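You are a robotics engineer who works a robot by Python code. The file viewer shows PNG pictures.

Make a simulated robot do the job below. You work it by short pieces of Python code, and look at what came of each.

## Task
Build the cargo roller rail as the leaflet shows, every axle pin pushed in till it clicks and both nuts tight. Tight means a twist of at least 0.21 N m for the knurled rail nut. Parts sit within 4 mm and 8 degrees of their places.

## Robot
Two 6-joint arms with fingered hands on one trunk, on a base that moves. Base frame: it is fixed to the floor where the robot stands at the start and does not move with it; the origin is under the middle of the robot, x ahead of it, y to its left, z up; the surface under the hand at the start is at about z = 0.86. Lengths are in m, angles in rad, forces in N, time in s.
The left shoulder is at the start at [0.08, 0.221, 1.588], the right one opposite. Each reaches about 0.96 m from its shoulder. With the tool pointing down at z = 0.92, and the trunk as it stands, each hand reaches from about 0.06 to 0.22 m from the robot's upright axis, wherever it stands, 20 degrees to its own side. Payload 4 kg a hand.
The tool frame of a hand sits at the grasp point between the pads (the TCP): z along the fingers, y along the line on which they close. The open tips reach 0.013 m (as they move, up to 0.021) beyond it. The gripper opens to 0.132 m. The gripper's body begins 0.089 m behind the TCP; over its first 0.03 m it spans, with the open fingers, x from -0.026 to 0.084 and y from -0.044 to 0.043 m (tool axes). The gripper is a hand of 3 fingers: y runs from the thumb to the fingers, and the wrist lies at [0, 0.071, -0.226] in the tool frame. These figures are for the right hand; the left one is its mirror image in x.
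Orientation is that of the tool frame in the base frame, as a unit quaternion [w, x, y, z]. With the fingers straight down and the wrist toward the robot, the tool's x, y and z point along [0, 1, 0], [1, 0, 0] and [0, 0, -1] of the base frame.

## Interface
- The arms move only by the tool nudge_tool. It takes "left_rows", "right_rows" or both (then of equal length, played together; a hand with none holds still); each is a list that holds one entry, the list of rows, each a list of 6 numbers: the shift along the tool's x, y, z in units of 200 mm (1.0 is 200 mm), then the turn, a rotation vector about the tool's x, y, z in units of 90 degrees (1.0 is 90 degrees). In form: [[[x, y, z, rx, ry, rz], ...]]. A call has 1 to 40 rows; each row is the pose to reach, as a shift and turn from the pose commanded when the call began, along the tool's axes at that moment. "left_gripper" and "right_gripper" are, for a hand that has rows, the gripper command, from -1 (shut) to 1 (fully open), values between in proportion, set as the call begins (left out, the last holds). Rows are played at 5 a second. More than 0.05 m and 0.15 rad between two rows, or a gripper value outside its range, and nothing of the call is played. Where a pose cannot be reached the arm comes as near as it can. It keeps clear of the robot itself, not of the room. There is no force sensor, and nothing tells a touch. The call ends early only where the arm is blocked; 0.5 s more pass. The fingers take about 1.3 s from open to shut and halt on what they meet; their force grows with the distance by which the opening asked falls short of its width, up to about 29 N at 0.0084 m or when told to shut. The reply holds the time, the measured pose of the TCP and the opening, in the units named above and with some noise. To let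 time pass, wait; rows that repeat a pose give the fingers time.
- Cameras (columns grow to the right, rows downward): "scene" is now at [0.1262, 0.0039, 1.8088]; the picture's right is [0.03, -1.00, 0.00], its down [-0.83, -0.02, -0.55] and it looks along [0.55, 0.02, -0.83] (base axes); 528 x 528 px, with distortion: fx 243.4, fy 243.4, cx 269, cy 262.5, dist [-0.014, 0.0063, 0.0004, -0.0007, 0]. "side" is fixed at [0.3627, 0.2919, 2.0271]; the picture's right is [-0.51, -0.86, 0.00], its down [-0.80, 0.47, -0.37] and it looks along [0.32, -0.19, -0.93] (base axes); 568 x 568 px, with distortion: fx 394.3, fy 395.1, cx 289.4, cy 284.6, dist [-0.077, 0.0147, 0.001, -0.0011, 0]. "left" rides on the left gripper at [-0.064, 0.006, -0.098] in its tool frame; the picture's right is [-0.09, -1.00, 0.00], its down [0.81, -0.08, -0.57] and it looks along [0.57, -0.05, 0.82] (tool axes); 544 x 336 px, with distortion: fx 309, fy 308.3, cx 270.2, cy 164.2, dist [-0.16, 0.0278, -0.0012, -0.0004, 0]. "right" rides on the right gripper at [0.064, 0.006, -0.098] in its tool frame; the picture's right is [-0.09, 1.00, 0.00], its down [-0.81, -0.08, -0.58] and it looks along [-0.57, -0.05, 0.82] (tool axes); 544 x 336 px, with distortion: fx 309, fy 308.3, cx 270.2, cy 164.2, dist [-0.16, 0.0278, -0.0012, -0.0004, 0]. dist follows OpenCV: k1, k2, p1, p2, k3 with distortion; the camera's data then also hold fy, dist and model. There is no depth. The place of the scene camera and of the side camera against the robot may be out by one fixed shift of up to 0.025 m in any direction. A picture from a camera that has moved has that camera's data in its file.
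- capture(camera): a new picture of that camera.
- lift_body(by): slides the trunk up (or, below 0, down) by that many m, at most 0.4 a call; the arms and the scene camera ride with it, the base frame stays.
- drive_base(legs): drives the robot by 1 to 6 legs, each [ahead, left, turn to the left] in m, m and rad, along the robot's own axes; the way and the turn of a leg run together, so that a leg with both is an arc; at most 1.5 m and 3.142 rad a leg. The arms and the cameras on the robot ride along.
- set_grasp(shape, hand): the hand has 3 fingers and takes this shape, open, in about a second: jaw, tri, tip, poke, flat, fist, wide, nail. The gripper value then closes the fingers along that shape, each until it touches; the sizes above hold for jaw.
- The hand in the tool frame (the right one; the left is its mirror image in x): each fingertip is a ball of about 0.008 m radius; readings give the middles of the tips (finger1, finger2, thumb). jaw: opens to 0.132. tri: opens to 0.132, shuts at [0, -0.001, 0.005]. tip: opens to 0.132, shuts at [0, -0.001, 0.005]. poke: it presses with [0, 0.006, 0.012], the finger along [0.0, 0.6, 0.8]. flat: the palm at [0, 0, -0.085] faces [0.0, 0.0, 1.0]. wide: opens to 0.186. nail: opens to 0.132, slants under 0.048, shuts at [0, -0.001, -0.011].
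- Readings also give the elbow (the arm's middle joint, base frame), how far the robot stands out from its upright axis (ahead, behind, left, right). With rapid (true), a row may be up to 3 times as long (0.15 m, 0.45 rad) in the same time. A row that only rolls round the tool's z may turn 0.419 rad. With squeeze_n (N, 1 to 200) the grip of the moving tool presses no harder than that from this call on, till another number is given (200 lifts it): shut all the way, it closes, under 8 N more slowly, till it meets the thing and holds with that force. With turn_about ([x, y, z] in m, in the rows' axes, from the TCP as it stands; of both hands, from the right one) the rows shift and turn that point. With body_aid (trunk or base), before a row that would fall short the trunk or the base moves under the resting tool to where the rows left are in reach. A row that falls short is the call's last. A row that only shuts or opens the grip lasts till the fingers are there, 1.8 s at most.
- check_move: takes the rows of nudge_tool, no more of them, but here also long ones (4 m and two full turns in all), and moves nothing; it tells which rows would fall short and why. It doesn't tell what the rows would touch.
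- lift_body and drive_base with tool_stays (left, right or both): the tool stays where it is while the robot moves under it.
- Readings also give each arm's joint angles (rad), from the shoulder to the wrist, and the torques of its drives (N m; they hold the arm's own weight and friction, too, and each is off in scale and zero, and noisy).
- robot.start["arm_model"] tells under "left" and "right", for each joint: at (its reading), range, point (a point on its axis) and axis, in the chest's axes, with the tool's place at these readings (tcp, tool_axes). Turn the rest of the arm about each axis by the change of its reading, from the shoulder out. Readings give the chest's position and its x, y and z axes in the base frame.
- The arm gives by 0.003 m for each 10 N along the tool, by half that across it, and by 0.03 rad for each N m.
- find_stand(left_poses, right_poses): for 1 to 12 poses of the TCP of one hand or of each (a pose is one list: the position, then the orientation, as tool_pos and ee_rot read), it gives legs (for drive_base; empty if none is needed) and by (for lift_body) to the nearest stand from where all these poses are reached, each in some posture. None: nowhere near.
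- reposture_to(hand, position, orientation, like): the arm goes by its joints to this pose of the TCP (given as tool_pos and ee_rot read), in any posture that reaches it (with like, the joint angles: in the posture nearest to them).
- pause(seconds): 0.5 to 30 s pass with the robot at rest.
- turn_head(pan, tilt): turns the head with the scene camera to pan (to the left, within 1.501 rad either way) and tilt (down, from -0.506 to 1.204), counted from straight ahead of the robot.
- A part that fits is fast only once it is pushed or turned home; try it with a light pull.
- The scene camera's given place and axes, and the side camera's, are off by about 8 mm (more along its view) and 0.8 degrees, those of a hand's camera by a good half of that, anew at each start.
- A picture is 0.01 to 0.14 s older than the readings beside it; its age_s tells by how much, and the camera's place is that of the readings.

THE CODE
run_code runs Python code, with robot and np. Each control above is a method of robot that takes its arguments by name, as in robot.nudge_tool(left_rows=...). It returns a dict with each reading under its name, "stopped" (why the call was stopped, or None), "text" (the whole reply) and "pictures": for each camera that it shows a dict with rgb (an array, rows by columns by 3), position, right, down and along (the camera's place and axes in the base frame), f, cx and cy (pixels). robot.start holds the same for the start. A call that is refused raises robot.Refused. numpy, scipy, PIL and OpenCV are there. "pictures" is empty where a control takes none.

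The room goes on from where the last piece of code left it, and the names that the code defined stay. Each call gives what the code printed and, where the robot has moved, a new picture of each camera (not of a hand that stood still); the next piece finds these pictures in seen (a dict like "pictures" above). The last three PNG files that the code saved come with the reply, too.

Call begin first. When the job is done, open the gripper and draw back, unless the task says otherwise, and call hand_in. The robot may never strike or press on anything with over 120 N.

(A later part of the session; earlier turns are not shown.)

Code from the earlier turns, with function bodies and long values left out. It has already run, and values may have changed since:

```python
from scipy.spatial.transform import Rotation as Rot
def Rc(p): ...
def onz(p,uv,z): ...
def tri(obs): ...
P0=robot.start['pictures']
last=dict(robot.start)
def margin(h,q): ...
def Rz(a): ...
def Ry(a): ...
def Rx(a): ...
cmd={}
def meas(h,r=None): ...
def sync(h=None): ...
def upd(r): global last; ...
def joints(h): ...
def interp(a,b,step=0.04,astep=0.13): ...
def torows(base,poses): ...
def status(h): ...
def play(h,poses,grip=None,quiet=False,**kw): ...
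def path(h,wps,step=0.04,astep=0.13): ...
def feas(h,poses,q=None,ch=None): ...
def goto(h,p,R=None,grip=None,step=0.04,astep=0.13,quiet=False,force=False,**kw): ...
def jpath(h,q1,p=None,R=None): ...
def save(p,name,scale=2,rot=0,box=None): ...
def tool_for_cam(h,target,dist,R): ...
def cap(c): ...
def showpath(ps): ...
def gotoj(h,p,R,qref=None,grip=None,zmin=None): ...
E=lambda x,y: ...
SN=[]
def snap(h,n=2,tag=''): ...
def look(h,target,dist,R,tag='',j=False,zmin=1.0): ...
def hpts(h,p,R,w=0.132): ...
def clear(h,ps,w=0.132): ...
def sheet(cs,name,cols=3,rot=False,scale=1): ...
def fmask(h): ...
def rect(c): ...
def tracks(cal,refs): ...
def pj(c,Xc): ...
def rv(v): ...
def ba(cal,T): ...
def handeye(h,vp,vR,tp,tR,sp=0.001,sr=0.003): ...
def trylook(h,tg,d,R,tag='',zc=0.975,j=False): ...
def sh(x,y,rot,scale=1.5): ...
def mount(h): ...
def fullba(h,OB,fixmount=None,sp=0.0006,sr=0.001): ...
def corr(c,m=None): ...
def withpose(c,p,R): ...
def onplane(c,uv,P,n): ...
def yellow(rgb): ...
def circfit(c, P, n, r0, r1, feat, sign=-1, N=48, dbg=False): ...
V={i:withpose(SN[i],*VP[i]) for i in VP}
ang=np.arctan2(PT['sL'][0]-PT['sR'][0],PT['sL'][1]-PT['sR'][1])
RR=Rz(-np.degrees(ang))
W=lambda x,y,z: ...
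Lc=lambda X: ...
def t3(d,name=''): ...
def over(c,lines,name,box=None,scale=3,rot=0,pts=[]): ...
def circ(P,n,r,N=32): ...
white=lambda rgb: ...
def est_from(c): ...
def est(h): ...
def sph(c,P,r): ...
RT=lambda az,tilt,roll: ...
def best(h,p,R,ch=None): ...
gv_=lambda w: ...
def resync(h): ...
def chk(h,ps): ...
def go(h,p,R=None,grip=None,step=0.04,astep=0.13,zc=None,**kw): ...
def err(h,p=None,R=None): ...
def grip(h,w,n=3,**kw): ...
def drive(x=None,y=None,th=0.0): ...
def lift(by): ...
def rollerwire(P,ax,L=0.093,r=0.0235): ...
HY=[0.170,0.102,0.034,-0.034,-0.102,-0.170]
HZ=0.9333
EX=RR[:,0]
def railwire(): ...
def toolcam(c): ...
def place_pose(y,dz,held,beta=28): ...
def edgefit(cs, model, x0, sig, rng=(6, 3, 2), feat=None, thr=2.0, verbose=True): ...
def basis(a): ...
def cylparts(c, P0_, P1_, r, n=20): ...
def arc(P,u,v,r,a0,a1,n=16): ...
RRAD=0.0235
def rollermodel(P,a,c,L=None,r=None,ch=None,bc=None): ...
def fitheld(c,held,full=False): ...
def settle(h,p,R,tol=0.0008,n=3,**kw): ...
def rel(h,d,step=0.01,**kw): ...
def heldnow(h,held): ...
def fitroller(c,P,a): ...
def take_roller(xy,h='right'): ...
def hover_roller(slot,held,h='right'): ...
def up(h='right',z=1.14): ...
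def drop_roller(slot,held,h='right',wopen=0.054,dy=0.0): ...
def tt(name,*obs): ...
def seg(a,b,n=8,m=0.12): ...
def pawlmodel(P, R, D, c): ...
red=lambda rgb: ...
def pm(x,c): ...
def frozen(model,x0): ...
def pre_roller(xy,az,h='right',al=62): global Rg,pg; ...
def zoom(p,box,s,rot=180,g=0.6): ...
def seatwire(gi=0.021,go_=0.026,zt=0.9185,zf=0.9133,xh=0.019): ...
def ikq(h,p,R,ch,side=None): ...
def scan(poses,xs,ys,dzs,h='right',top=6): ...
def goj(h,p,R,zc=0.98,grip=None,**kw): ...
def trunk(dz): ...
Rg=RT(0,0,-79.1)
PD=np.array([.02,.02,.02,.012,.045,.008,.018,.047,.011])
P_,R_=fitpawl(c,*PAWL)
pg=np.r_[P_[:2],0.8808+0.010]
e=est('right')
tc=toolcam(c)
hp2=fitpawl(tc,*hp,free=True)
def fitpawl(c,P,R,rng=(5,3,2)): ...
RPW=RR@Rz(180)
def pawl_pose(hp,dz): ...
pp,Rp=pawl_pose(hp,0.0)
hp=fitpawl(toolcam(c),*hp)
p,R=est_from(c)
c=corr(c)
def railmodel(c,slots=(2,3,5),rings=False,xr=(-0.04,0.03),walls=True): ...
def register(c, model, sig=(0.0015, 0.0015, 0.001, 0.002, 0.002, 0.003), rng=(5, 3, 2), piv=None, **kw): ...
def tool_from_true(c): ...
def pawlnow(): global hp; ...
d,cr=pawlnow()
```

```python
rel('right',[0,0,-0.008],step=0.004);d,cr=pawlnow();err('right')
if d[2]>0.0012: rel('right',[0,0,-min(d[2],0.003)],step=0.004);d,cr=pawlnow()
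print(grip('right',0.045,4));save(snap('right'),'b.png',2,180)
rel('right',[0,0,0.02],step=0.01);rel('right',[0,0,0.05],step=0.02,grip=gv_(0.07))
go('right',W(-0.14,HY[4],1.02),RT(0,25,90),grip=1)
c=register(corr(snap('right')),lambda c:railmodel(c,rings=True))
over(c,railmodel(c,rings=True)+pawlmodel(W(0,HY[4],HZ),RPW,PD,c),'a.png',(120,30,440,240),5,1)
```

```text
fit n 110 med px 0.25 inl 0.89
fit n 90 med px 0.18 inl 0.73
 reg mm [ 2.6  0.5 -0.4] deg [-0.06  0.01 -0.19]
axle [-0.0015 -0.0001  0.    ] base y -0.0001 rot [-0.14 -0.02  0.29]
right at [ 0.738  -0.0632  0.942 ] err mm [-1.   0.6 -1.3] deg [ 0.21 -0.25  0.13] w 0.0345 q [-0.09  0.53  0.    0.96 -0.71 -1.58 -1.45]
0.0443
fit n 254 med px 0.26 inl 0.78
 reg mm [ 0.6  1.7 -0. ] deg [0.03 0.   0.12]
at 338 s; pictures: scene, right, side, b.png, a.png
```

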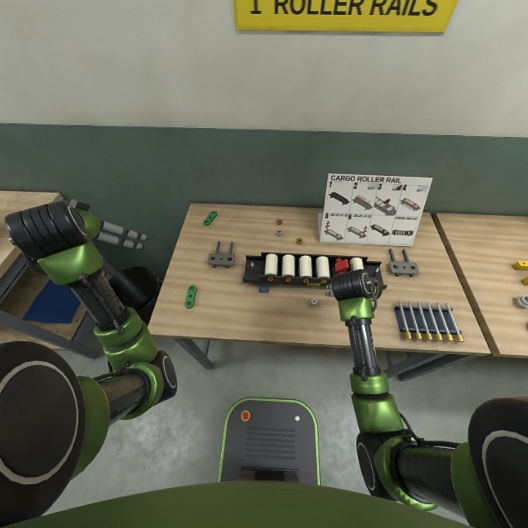

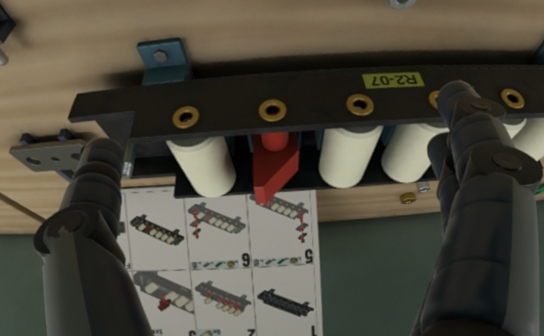

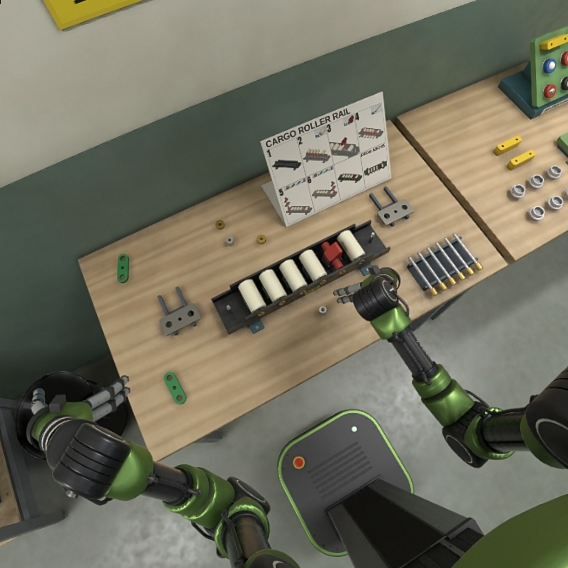

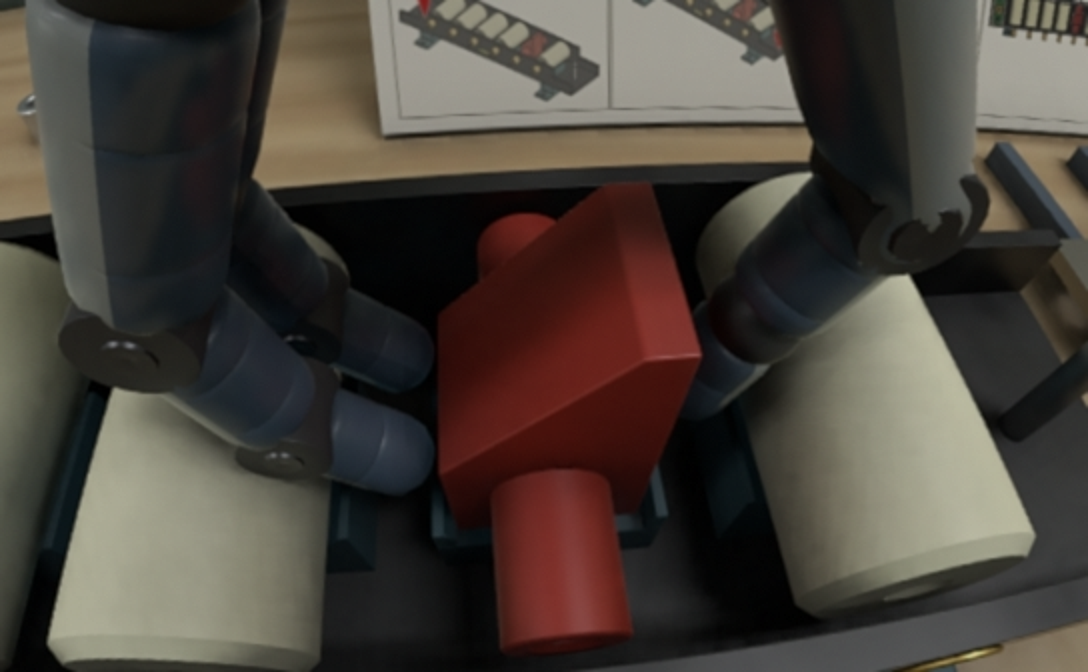

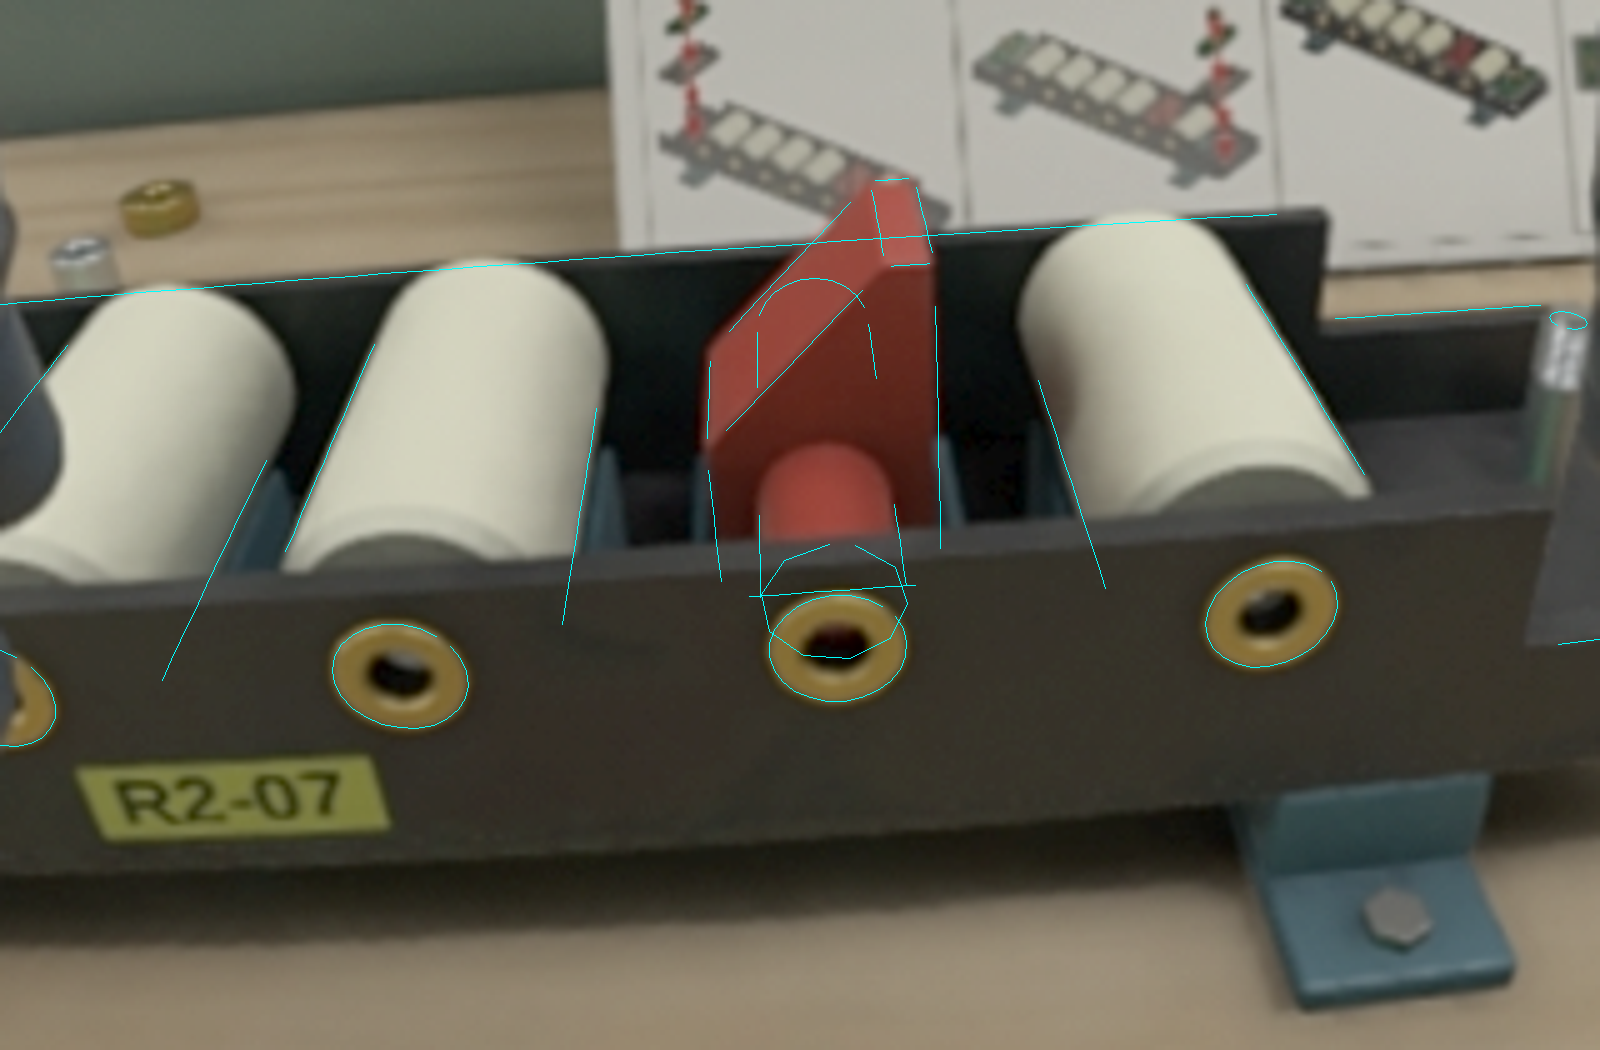

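```python
go('right',W(-0.14,HY[4]-0.05,1.06),RT(0,28,100))
drive(0.0,0.0)
go('right',[0.50,-0.36,1.0],RT(0,5,100),zc=0.97);w1=corr(snap('right'))
go('right',[0.47,-0.30,1.0],RT(0,10,105),zc=0.97);w2=corr(snap('right'))
T1=tt('tip1',(V[19],sh(314,222,0)),(V[17],sh(1152,1338,1)));T6=tt('tip6',(V[19],sh(589,184,0)),(V[17],sh(1420,1360,1)))
print(onz(V[19],sh(341,433,0),T1[2]),onz(V[19],sh(338,403,0),T1[2]))
sheet([w1,w2],'a.png',2,True,1.5)
```

```text
drive None [0.0009, 0.0024, -0.014] [0.0031, 0.0026, 1.537]
tip1 [ 0.6248 -0.289   0.8877] 0.4
tip6 [ 0.6204 -0.4684  0.8865] 0.1
[ 0.4813 -0.2831  0.8877] [ 0.5025 -0.2847  0.8877]
at 345 s; pictures: scene, right, left, side, a.png
```

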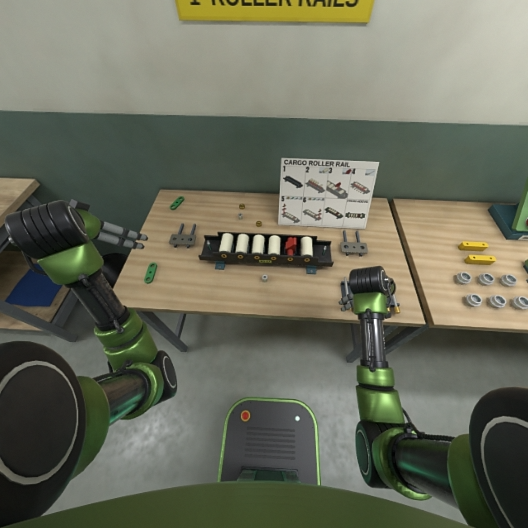

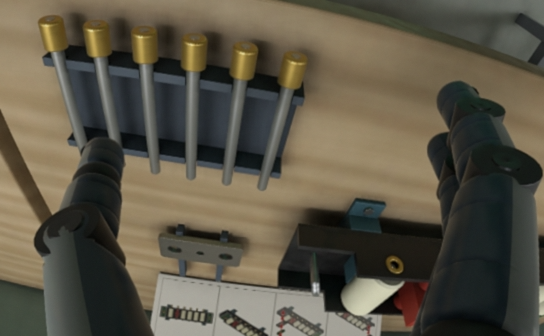

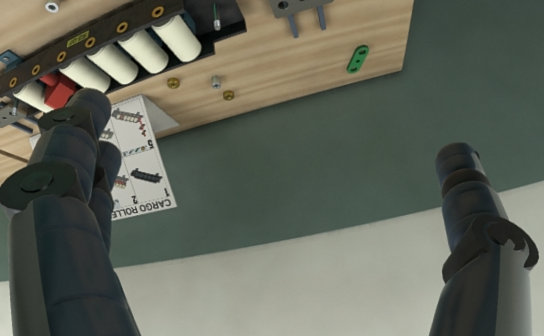

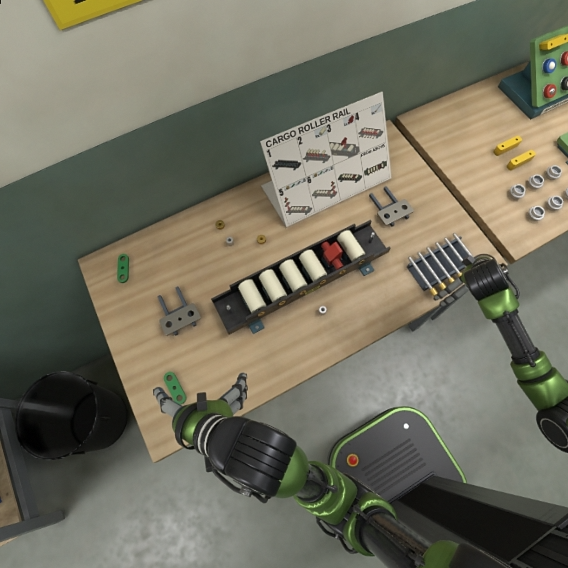

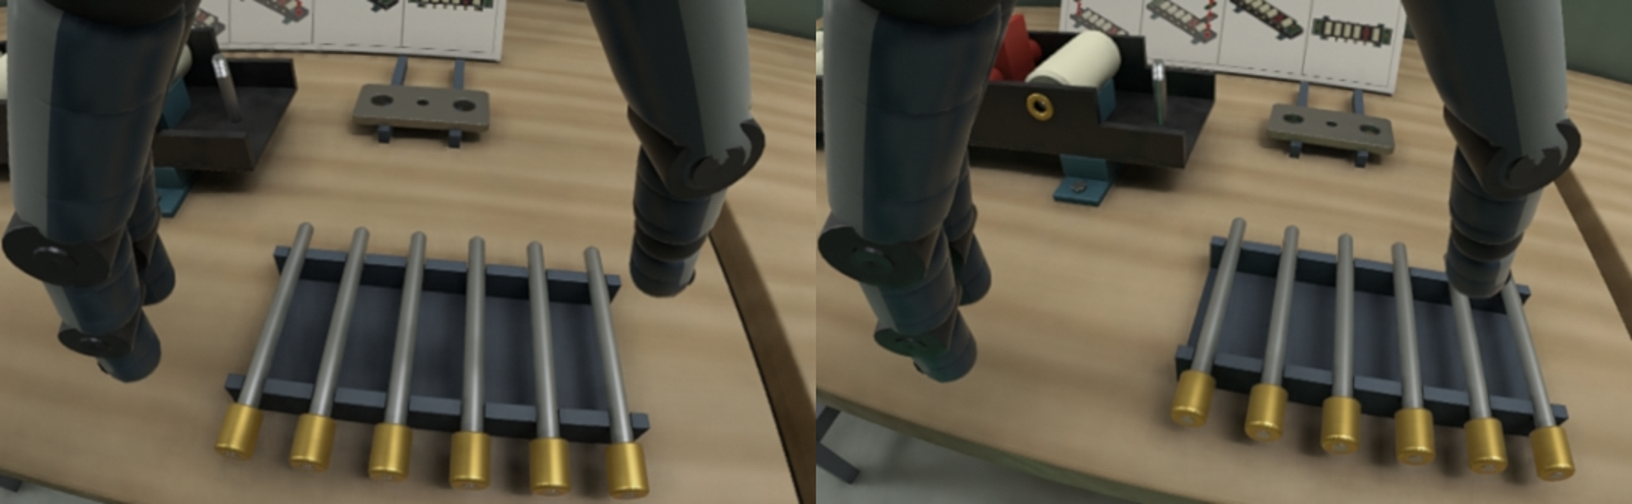

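```python
PS=[0.124,0.004,0.021,0.008]  # shaft length, shaft r, head length, head r
def pinmodel(H,a,c,D=None,s0=0.004,s1=None,head=True,tip=True):
    # H: point on the axis where shaft meets head; a: toward the tip
    Ls,rs,Lh,rh=PS if D is None else D
    s1=Ls-0.004 if s1 is None else s1
    S_,u,v=cylparts(c,H+a*s0,H+a*s1,rs,20);out=list(S_)
    if head:
        S2,u2,v2=cylparts(c,H-a*0.002,H-a*(Lh-0.003),rh,6);out+=S2;out.append(arc(H,u2,v2,rh,-75,75,9))
        behind=(c['position']-(H-a*Lh))@a<0
        out.append(arc(H-a*(Lh-0.0005),u2,v2,rh-0.0005,*((110,250) if behind else(-70,70)),9))
    if tip: out.append(arc(H+a*Ls,u,v,rs-0.001,-60,60,5))
    return out
cs=[V[19],w1,w2,V[17],corr(dict(P0['right'],h='right'))]
def allpins(x,c):
    k=[i for i,a in enumerate(cs) if a is c][0];o=x[23+3*k:26+3*k];L=[]
    for i in range(6):
        a=Rz(x[5+3*i+2])@[1,0,0];L+=pinmodel(np.array([x[5+3*i],x[6+3*i],x[4]])+o,a,c,x[:4])
    return L
x0=np.r_[PS,0.886,np.ravel([[0.501-0.001*i,-0.2847-0.036*i,-1.85] for i in range(6)]),np.zeros(15)]
x=edgefit(cs,allpins,x0,[.003,.001,.002,.001,.003]+[.002,.002,1]*6+[.0006]*15,rng=(4,3,2,2))
print(x[:5],x[5:23].reshape(6,3),x[23:].reshape(-1,3));PINS=x[5:23].reshape(6,3).copy();PZ=x[4];PS=list(x[:4])
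over(w1,allpins(x,w1),'a.png',(100,0,410,200),5,1)
print('bar',tri([(w1,sh(226,388,1)),(V[19],sh(313,387,0))]),tri([(w1,sh(274,256,1)),(V[19],sh(298,259,0))]),tri([(w1,sh(649,428,1)),(V[19],sh(630,353,0))]))
```

```text
fit n 1846 med px 0.30 inl 0.67
[0.122  0.0032 0.0222 0.0089 0.8855] [[ 0.5037 -0.283  -1.6975]
 [ 0.5023 -0.3191 -1.8217]
 [ 0.5011 -0.3556 -1.7283]
 [ 0.5    -0.392  -1.7329]
 [ 0.4988 -0.4283 -1.8024]
 [ 0.4976 -0.4644 -1.9999]] [[ 0.0002  0.0003  0.    ]
 [ 0.0002  0.0009  0.0003]
 [-0.0002  0.0001 -0.0002]
 [ 0.0034  0.     -0.0007]
 [ 0.0003 -0.0005  0.0004]]
bar (array([ 0.5147, -0.2691,  0.8844]), [array([1.2, 0.2]), array([ 0.8, -0.3])]) (array([ 0.6023, -0.2725,  0.884 ]), [array([0., 0.]), array([ 0., -0.])]) (array([ 0.5082, -0.4794,  0.8852]), [array([-0.4, -0. ]), array([-0.3, -0. ])])
at 345 s; pictures: a.png
```

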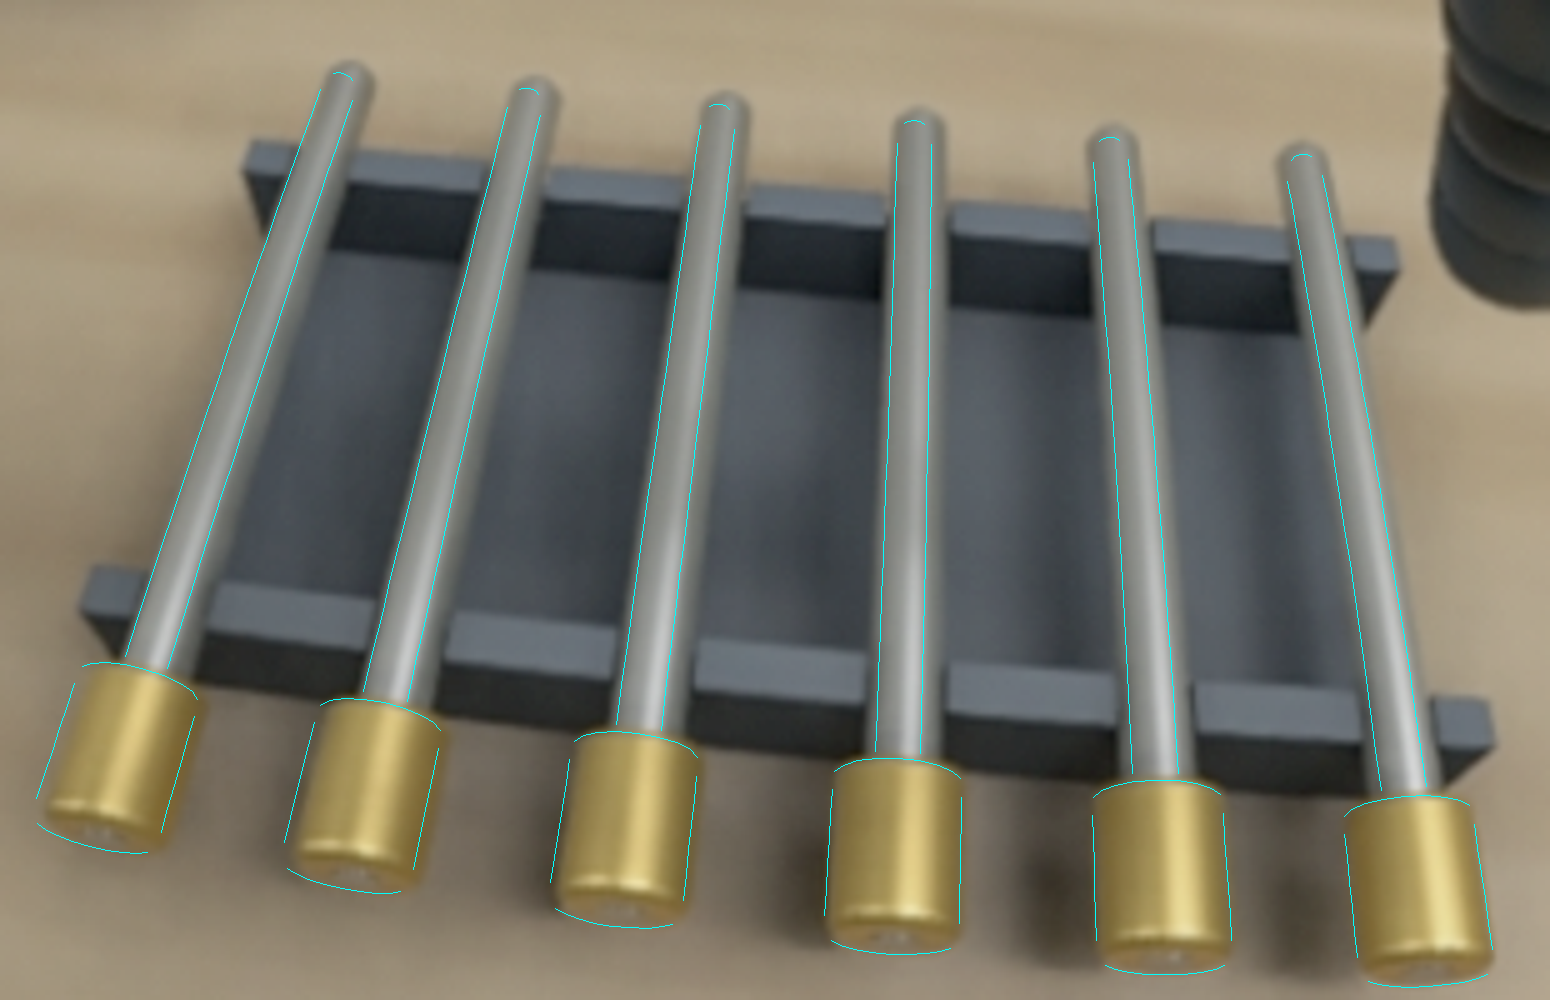

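```python
PS=[0.124,0.0047,0.022,0.009]
RU=RT(-np.degrees(ang),0,90)
for pin,slot in((5,6),(2,3),(0,1)):
    poses=[([0.54,PINS[pin,1],z],RU) for z in(0.89,0.96)]+[(W(x_,HY[slot-1],0.938),RU) for x_ in(-0.16,-0.08)]
    print(pin,slot);scan(poses,[-0.1,-0.05,0,0.05],[-0.1,0,0.1,0.2],[0,-0.05,-0.1],top=4)
```

```text
5 6
(np.float64(0.4), 0.05, 0.2, -0.05, 'elbow z 1.18', [0.73, 0.59, 0.0, 0.7, -0.67, -0.92, -1.95])
(np.float64(0.39), 0.05, 0.1, 0, 'elbow z 1.23', [0.58, 0.41, 0.0, 0.84, -0.73, -0.98, -1.79])
(np.float64(0.33), 0, 0.2, -0.1, 'elbow z 1.15', [0.67, 0.7, 0.0, 0.66, -0.66, -1.0, -1.95])
(np.float64(0.32), 0, 0.1, -0.05, 'elbow z 1.20', [0.53, 0.5, 0.0, 0.84, -0.7, -1.09, -1.82])

2 3
(np.float64(0.29), 0.05, 0.2, 0, 'elbow z 1.24', [0.56, 0.39, 0.0, 0.87, -0.72, -1.0, -1.78])
(np.float64(0.16), 0, 0.2, -0.05, 'elbow z 1.21', [0.51, 0.49, 0.0, 0.87, -0.69, -1.1, -1.81])
(np.float64(0.16), 0.05, 0.2, -0.05, 'elbow z 1.19', [0.56, 0.33, 0.0, 1.11, -0.66, -1.14, -1.91])
(np.float64(0.12), 0, 0.2, -0.1, 'elbow z 1.16', [0.51, 0.44, 0.0, 1.09, -0.65, -1.24, -1.93])

0 1
at 345 s; pictures: none, as the robot has not moved
```

```python
go('right',[0.50,-0.30,1.02],RT(0,10,100));trunk(-0.02);drive(0.03,0.14)
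SG=0.040
def pin_world(i): return np.r_[PINS[i,:2],PZ],Rz(-1.8)@[1,0,0]
def goldf(rgb):
    f=rgb.astype(float);return f[...,0]-f[...,2]
H,a=pin_world(0);pg=H+a*SG+[0,0,0.0047]
go('right',pg+[0,0,0.04],RU,grip=gv_(0.024));settle('right',pg+[0,0,0.04],RU)
c=corr(snap('right'));print(last['right_fingertips'])
over(c,sum([pinmodel(*pin_world(i),c) for i in range(3)],[]),'a.png',(100,0,450,280),4,1)
```

```text
lift None [0.0035, 0.0017, 1.5672]
drive None [0.0284, 0.1429, -0.018] [0.0332, 0.1379, 1.5672]
right at [ 0.5428 -0.2849  0.9282] err mm [-0.9 -0.7 -2.1] deg [-0.1   0.   -0.28] w 0.0228 q [ 0.27  0.22  0.    1.31 -0.69 -1.37 -1.74]
[[0.012, 0.0198, 0.0052], [-0.0122, 0.0205, 0.0059], [0.0001, -0.0213, 0.0038]]
at 354 s; pictures: scene, right, left, side, a.png
```

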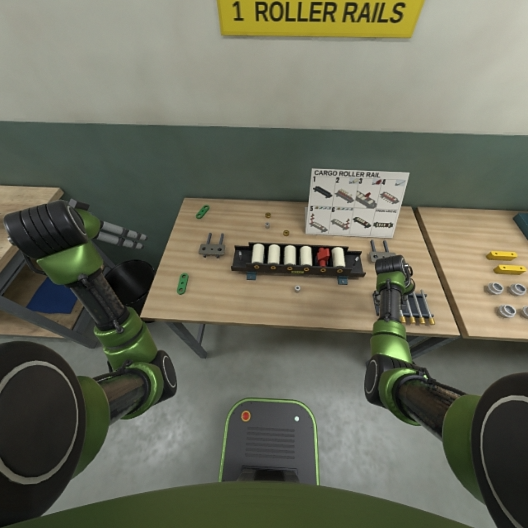

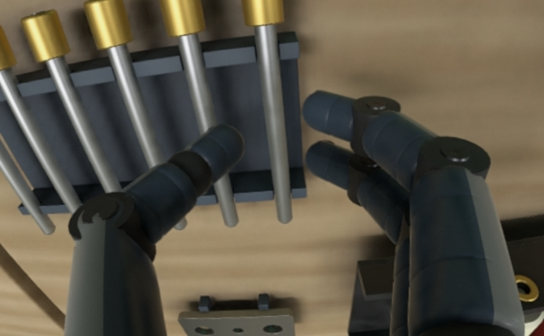

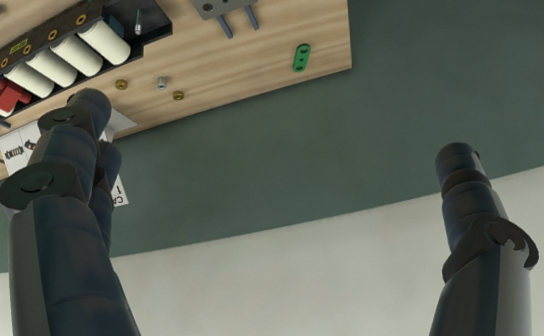

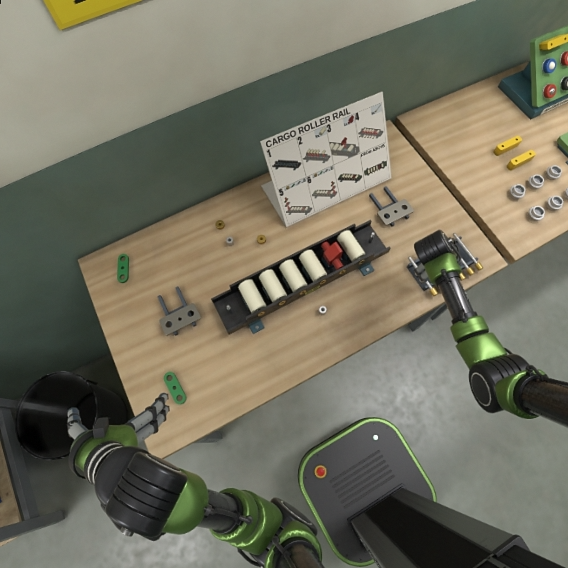

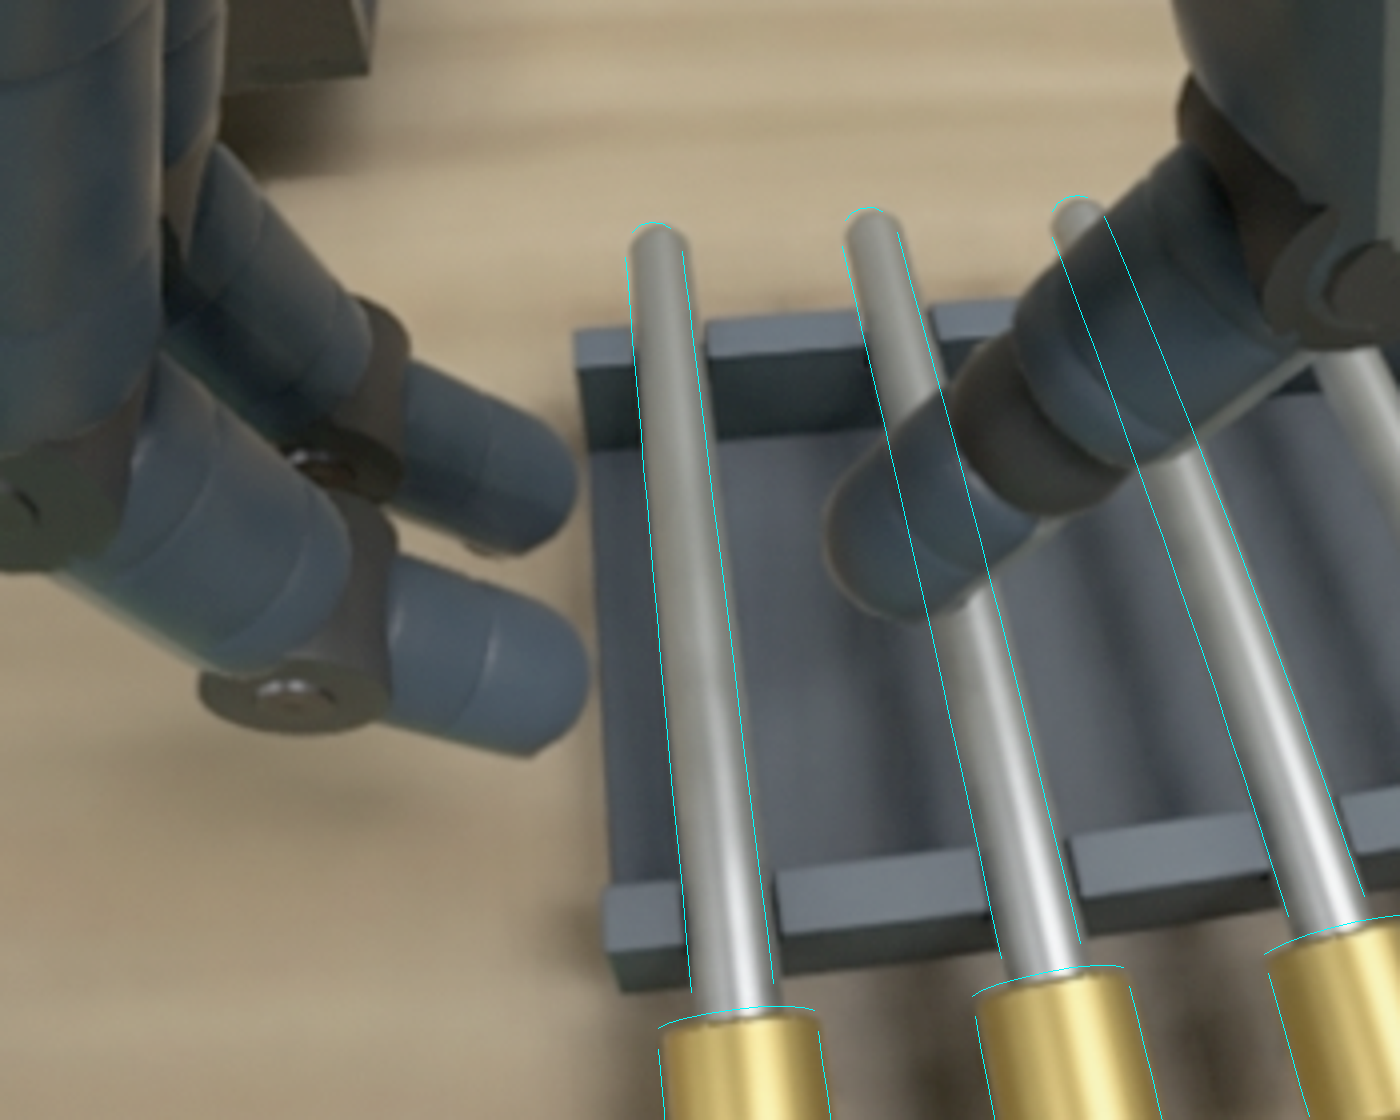

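```python
PS=[0.124,0.005,0.022,0.009]
def rackmodel(c,pins):
    L=sum([pinmodel(*pin_world(i),c) for i in pins],[])
    return L
def rackreg(pins):
    c=snap('right');cr=register(corr(c),lambda c:rackmodel(c,pins),sig=(.0015,.0015,.0003,.001,.001,.003),rng=(4,2,2));return cr,tool_from_true(cr)
cr,(p,R)=rackreg([0,1,2]);print(p-pg)
rel('right',pg+[0,0,0.012]-p,step=0.015,grip=gv_(0.020));cr,(p,R)=rackreg([0,1,2]);print(p-pg)
rel('right',(pg-p)*[0.7,0.7,1],step=0.006);cr,(p,R)=rackreg([0,1,2]);print(p-pg)
c_pre=SN[-1];hpin=(R.T@(H-p),R.T@a);print(hpin)
print(grip('right',0,4,squeeze_n=15),last['right_fingertips']);c_g=snap('right')
rel('right',[0,0,0.02],step=0.007);rel('right',[0,0,0.03],step=0.015);c_l=snap('right')
ims=[np.array(over(toolcam(c),pinmodel(*hpin,toolcam(c)),None,(210,0,340,300),3.5)) for c in(c_pre,c_g,c_l)]
save(np.hstack(ims),'a.png',1,180)
```

```text
fit n 145 med px 0.24 inl 0.86
 reg mm [-2.  -0.6 -1.6] deg [ 0.01 -0.48 -0.14]
[0.0003 0.0001 0.039 ]
fit n 179 med px 0.26 inl 0.78
 reg mm [-0.6 -1.7  0.1] deg [ 0.02 -0.14 -0.13]
[-0.0012 -0.0008  0.0113]
fit n 176 med px 0.26 inl 0.76
 reg mm [-0.9 -2.4 -0.4] deg [ 0.55 -0.04 -0.07]
[ 0.0006  0.0003 -0.0003]
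(array([ 0.0406, -0.0003,  0.0044]), array([-1.    ,  0.0026,  0.0002]))
0.0061 [[0.0123, 0.0098, 0.0052], [-0.0117, 0.0106, 0.0055], [-0.0003, -0.0108, 0.0031]]
at 359 s; pictures: scene, right, side, a.png
```

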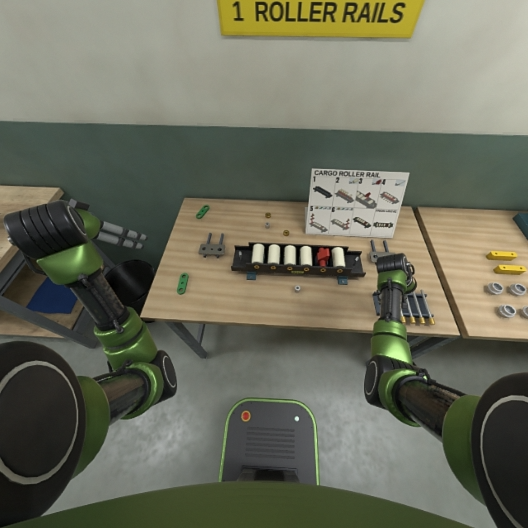

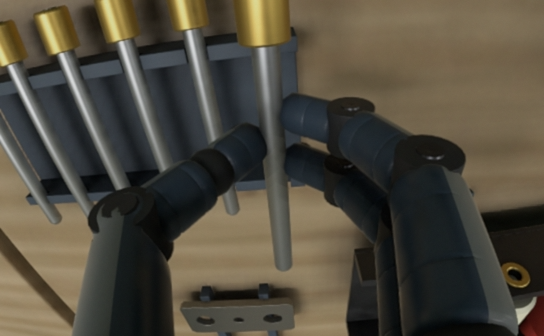

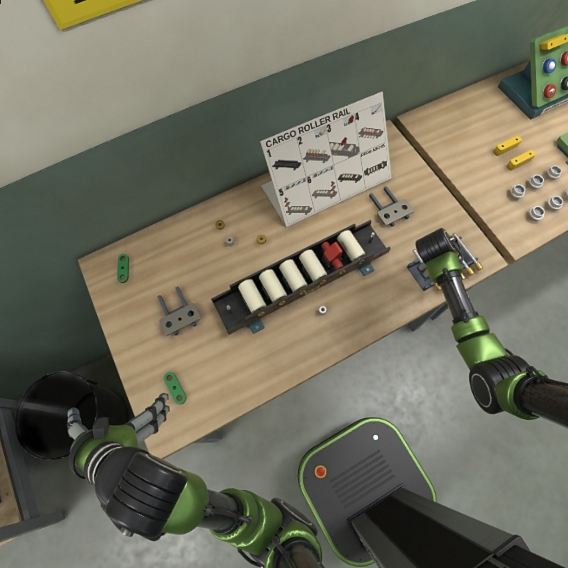

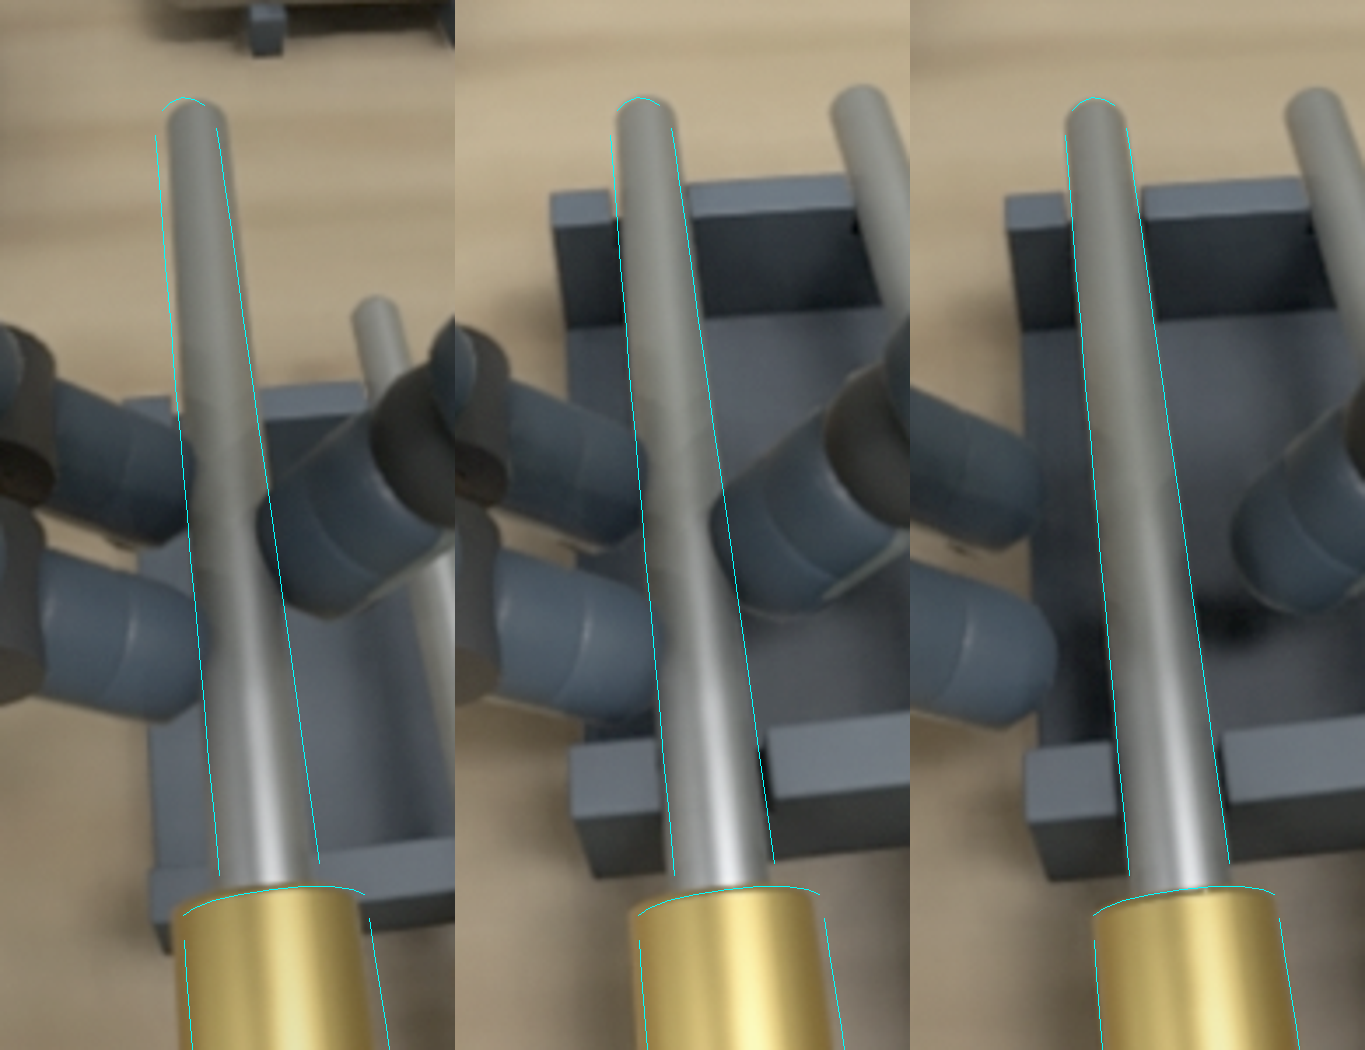

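```python
def fitpin(c,hp0,s1=None,rng=(5,3,2),head=True,tip=True):
    tc=toolcam(c);H0,a0=hp0;s=-H0[0]/a0[0];piv=H0+a0*s
    def un(x):
        a=a0+[0,x[3],x[4]];a/=np.linalg.norm(a);return piv+[0,x[1],x[2]]-a*(s+x[0]),a
    m=lambda x,c:pinmodel(*un(x),c,[PS[0],PS[1]+x[5],PS[2],PS[3]+x[6]],s1=s1,head=head,tip=tip)
    x=edgefit([tc],m,[0]*7,[.001,.001,.0002,.03,.02,.0003,.0003],rng=rng,thr=1.5)
    print(' pin',np.round(x[:3]*1000,2),'deg',np.round(np.degrees(x[3:5]),2),'dr',np.round(x[5:]*1000,2))
    return un(x)
def pin_pose(hpin,slot,tipx,dz=0.0):
    a=RU@hpin[1];R=rv(np.cross(a,EX))@RU
    return W(tipx,HY[slot-1],HZ+dz)-R@(hpin[0]+hpin[1]*PS[0]),R
def ringmodel(c):
    L=[circ(W(-0.0585,y,HZ),EX,0.0106,24)[:-1] for y in HY]
    return L
def pinnow(slot,fit=True,show=None,**kw):
    global hpin
    c=snap('right')
    if fit: hpin=fitpin(c,hpin0,**kw)
    cr=register(corr(c),ringmodel,sig=(.002,.002,.001,.001,.001,.002),rng=(5,3,2),feat=yellow,thr=3)
    p,R=tool_from_true(cr);H=p+R@hpin[0];a=R@hpin[1];tip=Lc(H+a*PS[0])-[-0.0585,HY[slot-1],HZ];ar=RR.T@a
    print('tip mm',np.round(tip*1000,1),'yaw %.2f pitch %.2f'%(np.degrees(ar[1]),np.degrees(ar[2])))
    if show: over(cr,ringmodel(cr)+pinmodel(H,a,cr),show,(130,130,440,330),5,1)
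    return tip,ar,p,R
hpin0=hpin;hpin=fitpin(c_l,hpin0)
pp,Rp=pin_pose(hpin,6,-0.0585-0.010)
go('right',pp+[-0.02,0,0.02],Rp);resync('right');go('right',pp,Rp,step=0.01)
tip,ar,p,R=pinnow(6,show='a.png')
```

```text
fit n 61 med px 0.23 inl 0.87
 pin [0.14 0.   0.02] deg [-1.43  0.16] dr [ 0.01 -0.02]
fit n 66 med px 0.20 inl 0.86
 pin [-0.48 -0.11  0.02] deg [-1.15  0.69] dr [0.   0.02]
fit n 41 med px 0.22 inl 1.00
 reg mm [-0.   1.6  0.5] deg [-0.    0.    0.02]
tip mm [-9.1 -1.  -2.5] yaw 0.17 pitch -0.73
at 362 s; pictures: scene, right, side, a.png
```

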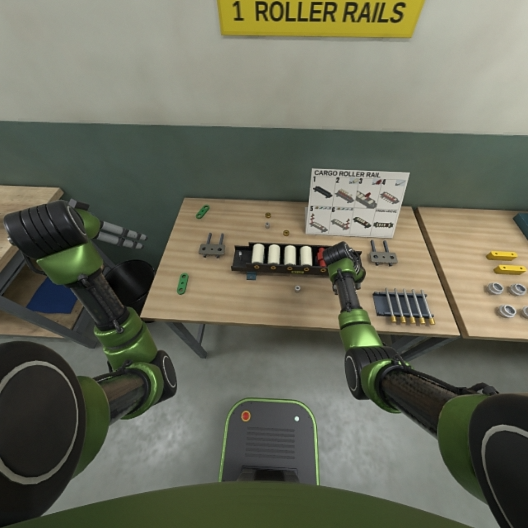

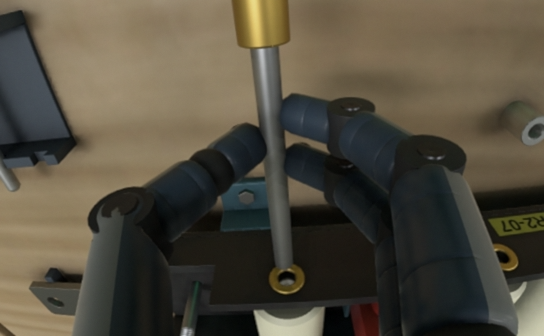

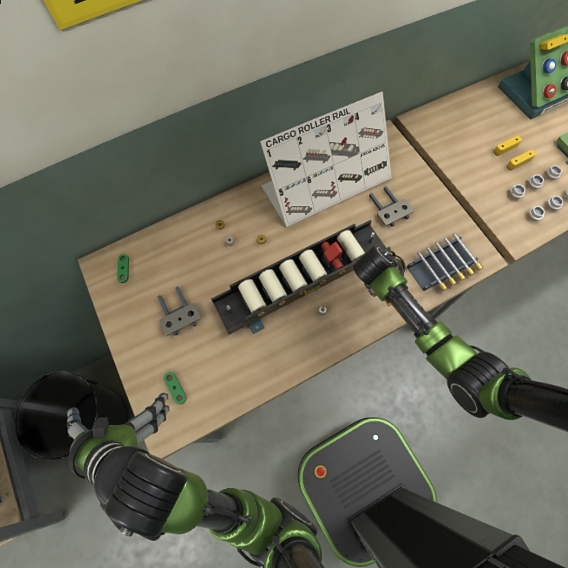

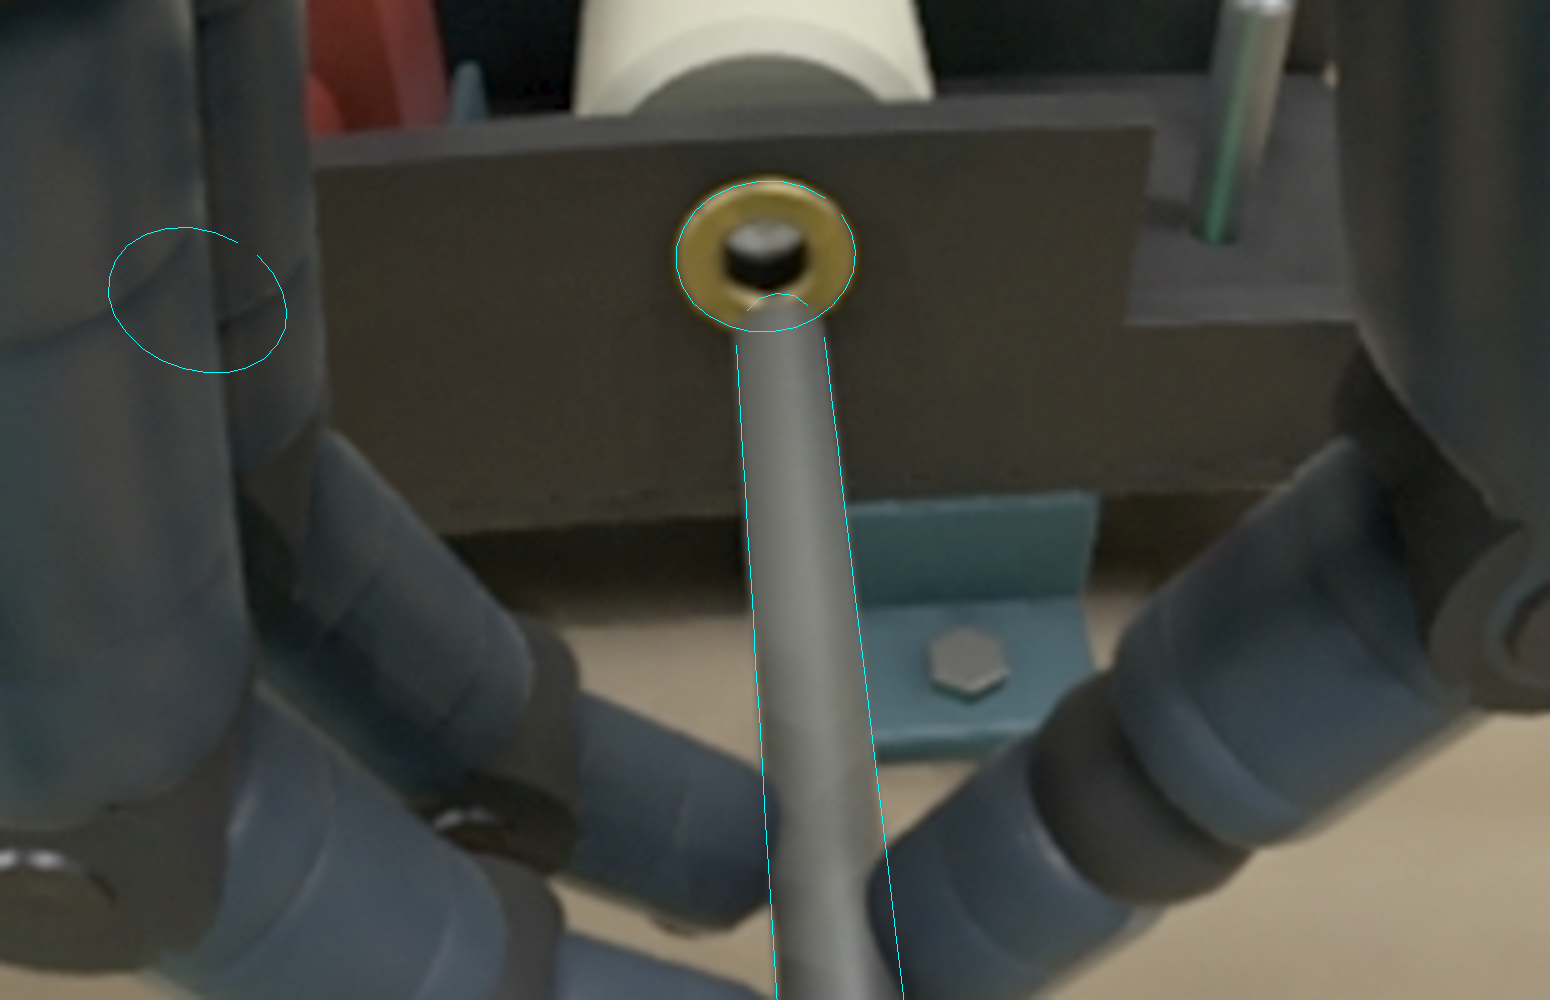

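```python
def pinfix(tip,ar,p,R,tx,g=0.8,rot=True):
    # shift (and turn about the tip) toward tip=(tx,0,0), axis along EX
    d=RR@(np.array([tx,0,0])-tip)*1.0;d=RR@((RR.T@d)*[1,g,g])
    p0,R0=cmd['right'];tp=p0+R0@(hpin[0]+hpin[1]*PS[0])
    dR=rv(g*np.cross(RR@ar,EX)) if rot and np.hypot(ar[1],ar[2])>0.004 else np.eye(3)
    go('right',tp+d+dR@(p0-tp),dR@R0,step=0.008)
pinfix(tip,ar,p,R,-0.024);tip,ar,p,R=pinnow(6)
pinfix(tip,ar,p,R,-0.018);tip,ar,p,R=pinnow(6,show='b.png')
pinfix(tip,ar,p,R,-0.008,rot=False);tip,ar,p,R=pinnow(6,fit=False)
pinfix(tip,ar,p,R,-0.003,rot=False);tip,ar,p,R=pinnow(6,fit=False,show='a.png')
```

```text
fit n 66 med px 0.25 inl 0.91
 pin [-0.38 -0.12  0.03] deg [-1.17  1.07] dr [0.02 0.01]
fit n 39 med px 0.15 inl 0.90
 reg mm [-2.8  1.1  0.2] deg [0.   0.   0.01]
tip mm [-23.   -0.2  -0.7] yaw 0.17 pitch -0.11
fit n 65 med px 0.27 inl 0.89
 pin [-0.31 -0.11  0.03] deg [-1.19  1.28] dr [ 0.03 -0.01]
fit n 43 med px 0.23 inl 0.88
 reg mm [-0.2  1.6  1.4] deg [ 0.03 -0.   -0.01]
tip mm [-19.7  -0.1  -1. ] yaw 0.12 pitch -0.52
fit n 41 med px 0.24 inl 0.98
 reg mm [-0.3  0.6  1.2] deg [-0.    0.    0.02]
tip mm [-6.9  0.2 -0.4] yaw 0.07 pitch -0.50
fit n 43 med px 0.22 inl 0.93
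 reg mm [0.1 0.1 1.3] deg [-0.01  0.    0.03]
tip mm [-4.8 -0.1  0.9] yaw 0.00 pitch -0.45
at 365 s; pictures: scene, right, side, b.png, a.png
```

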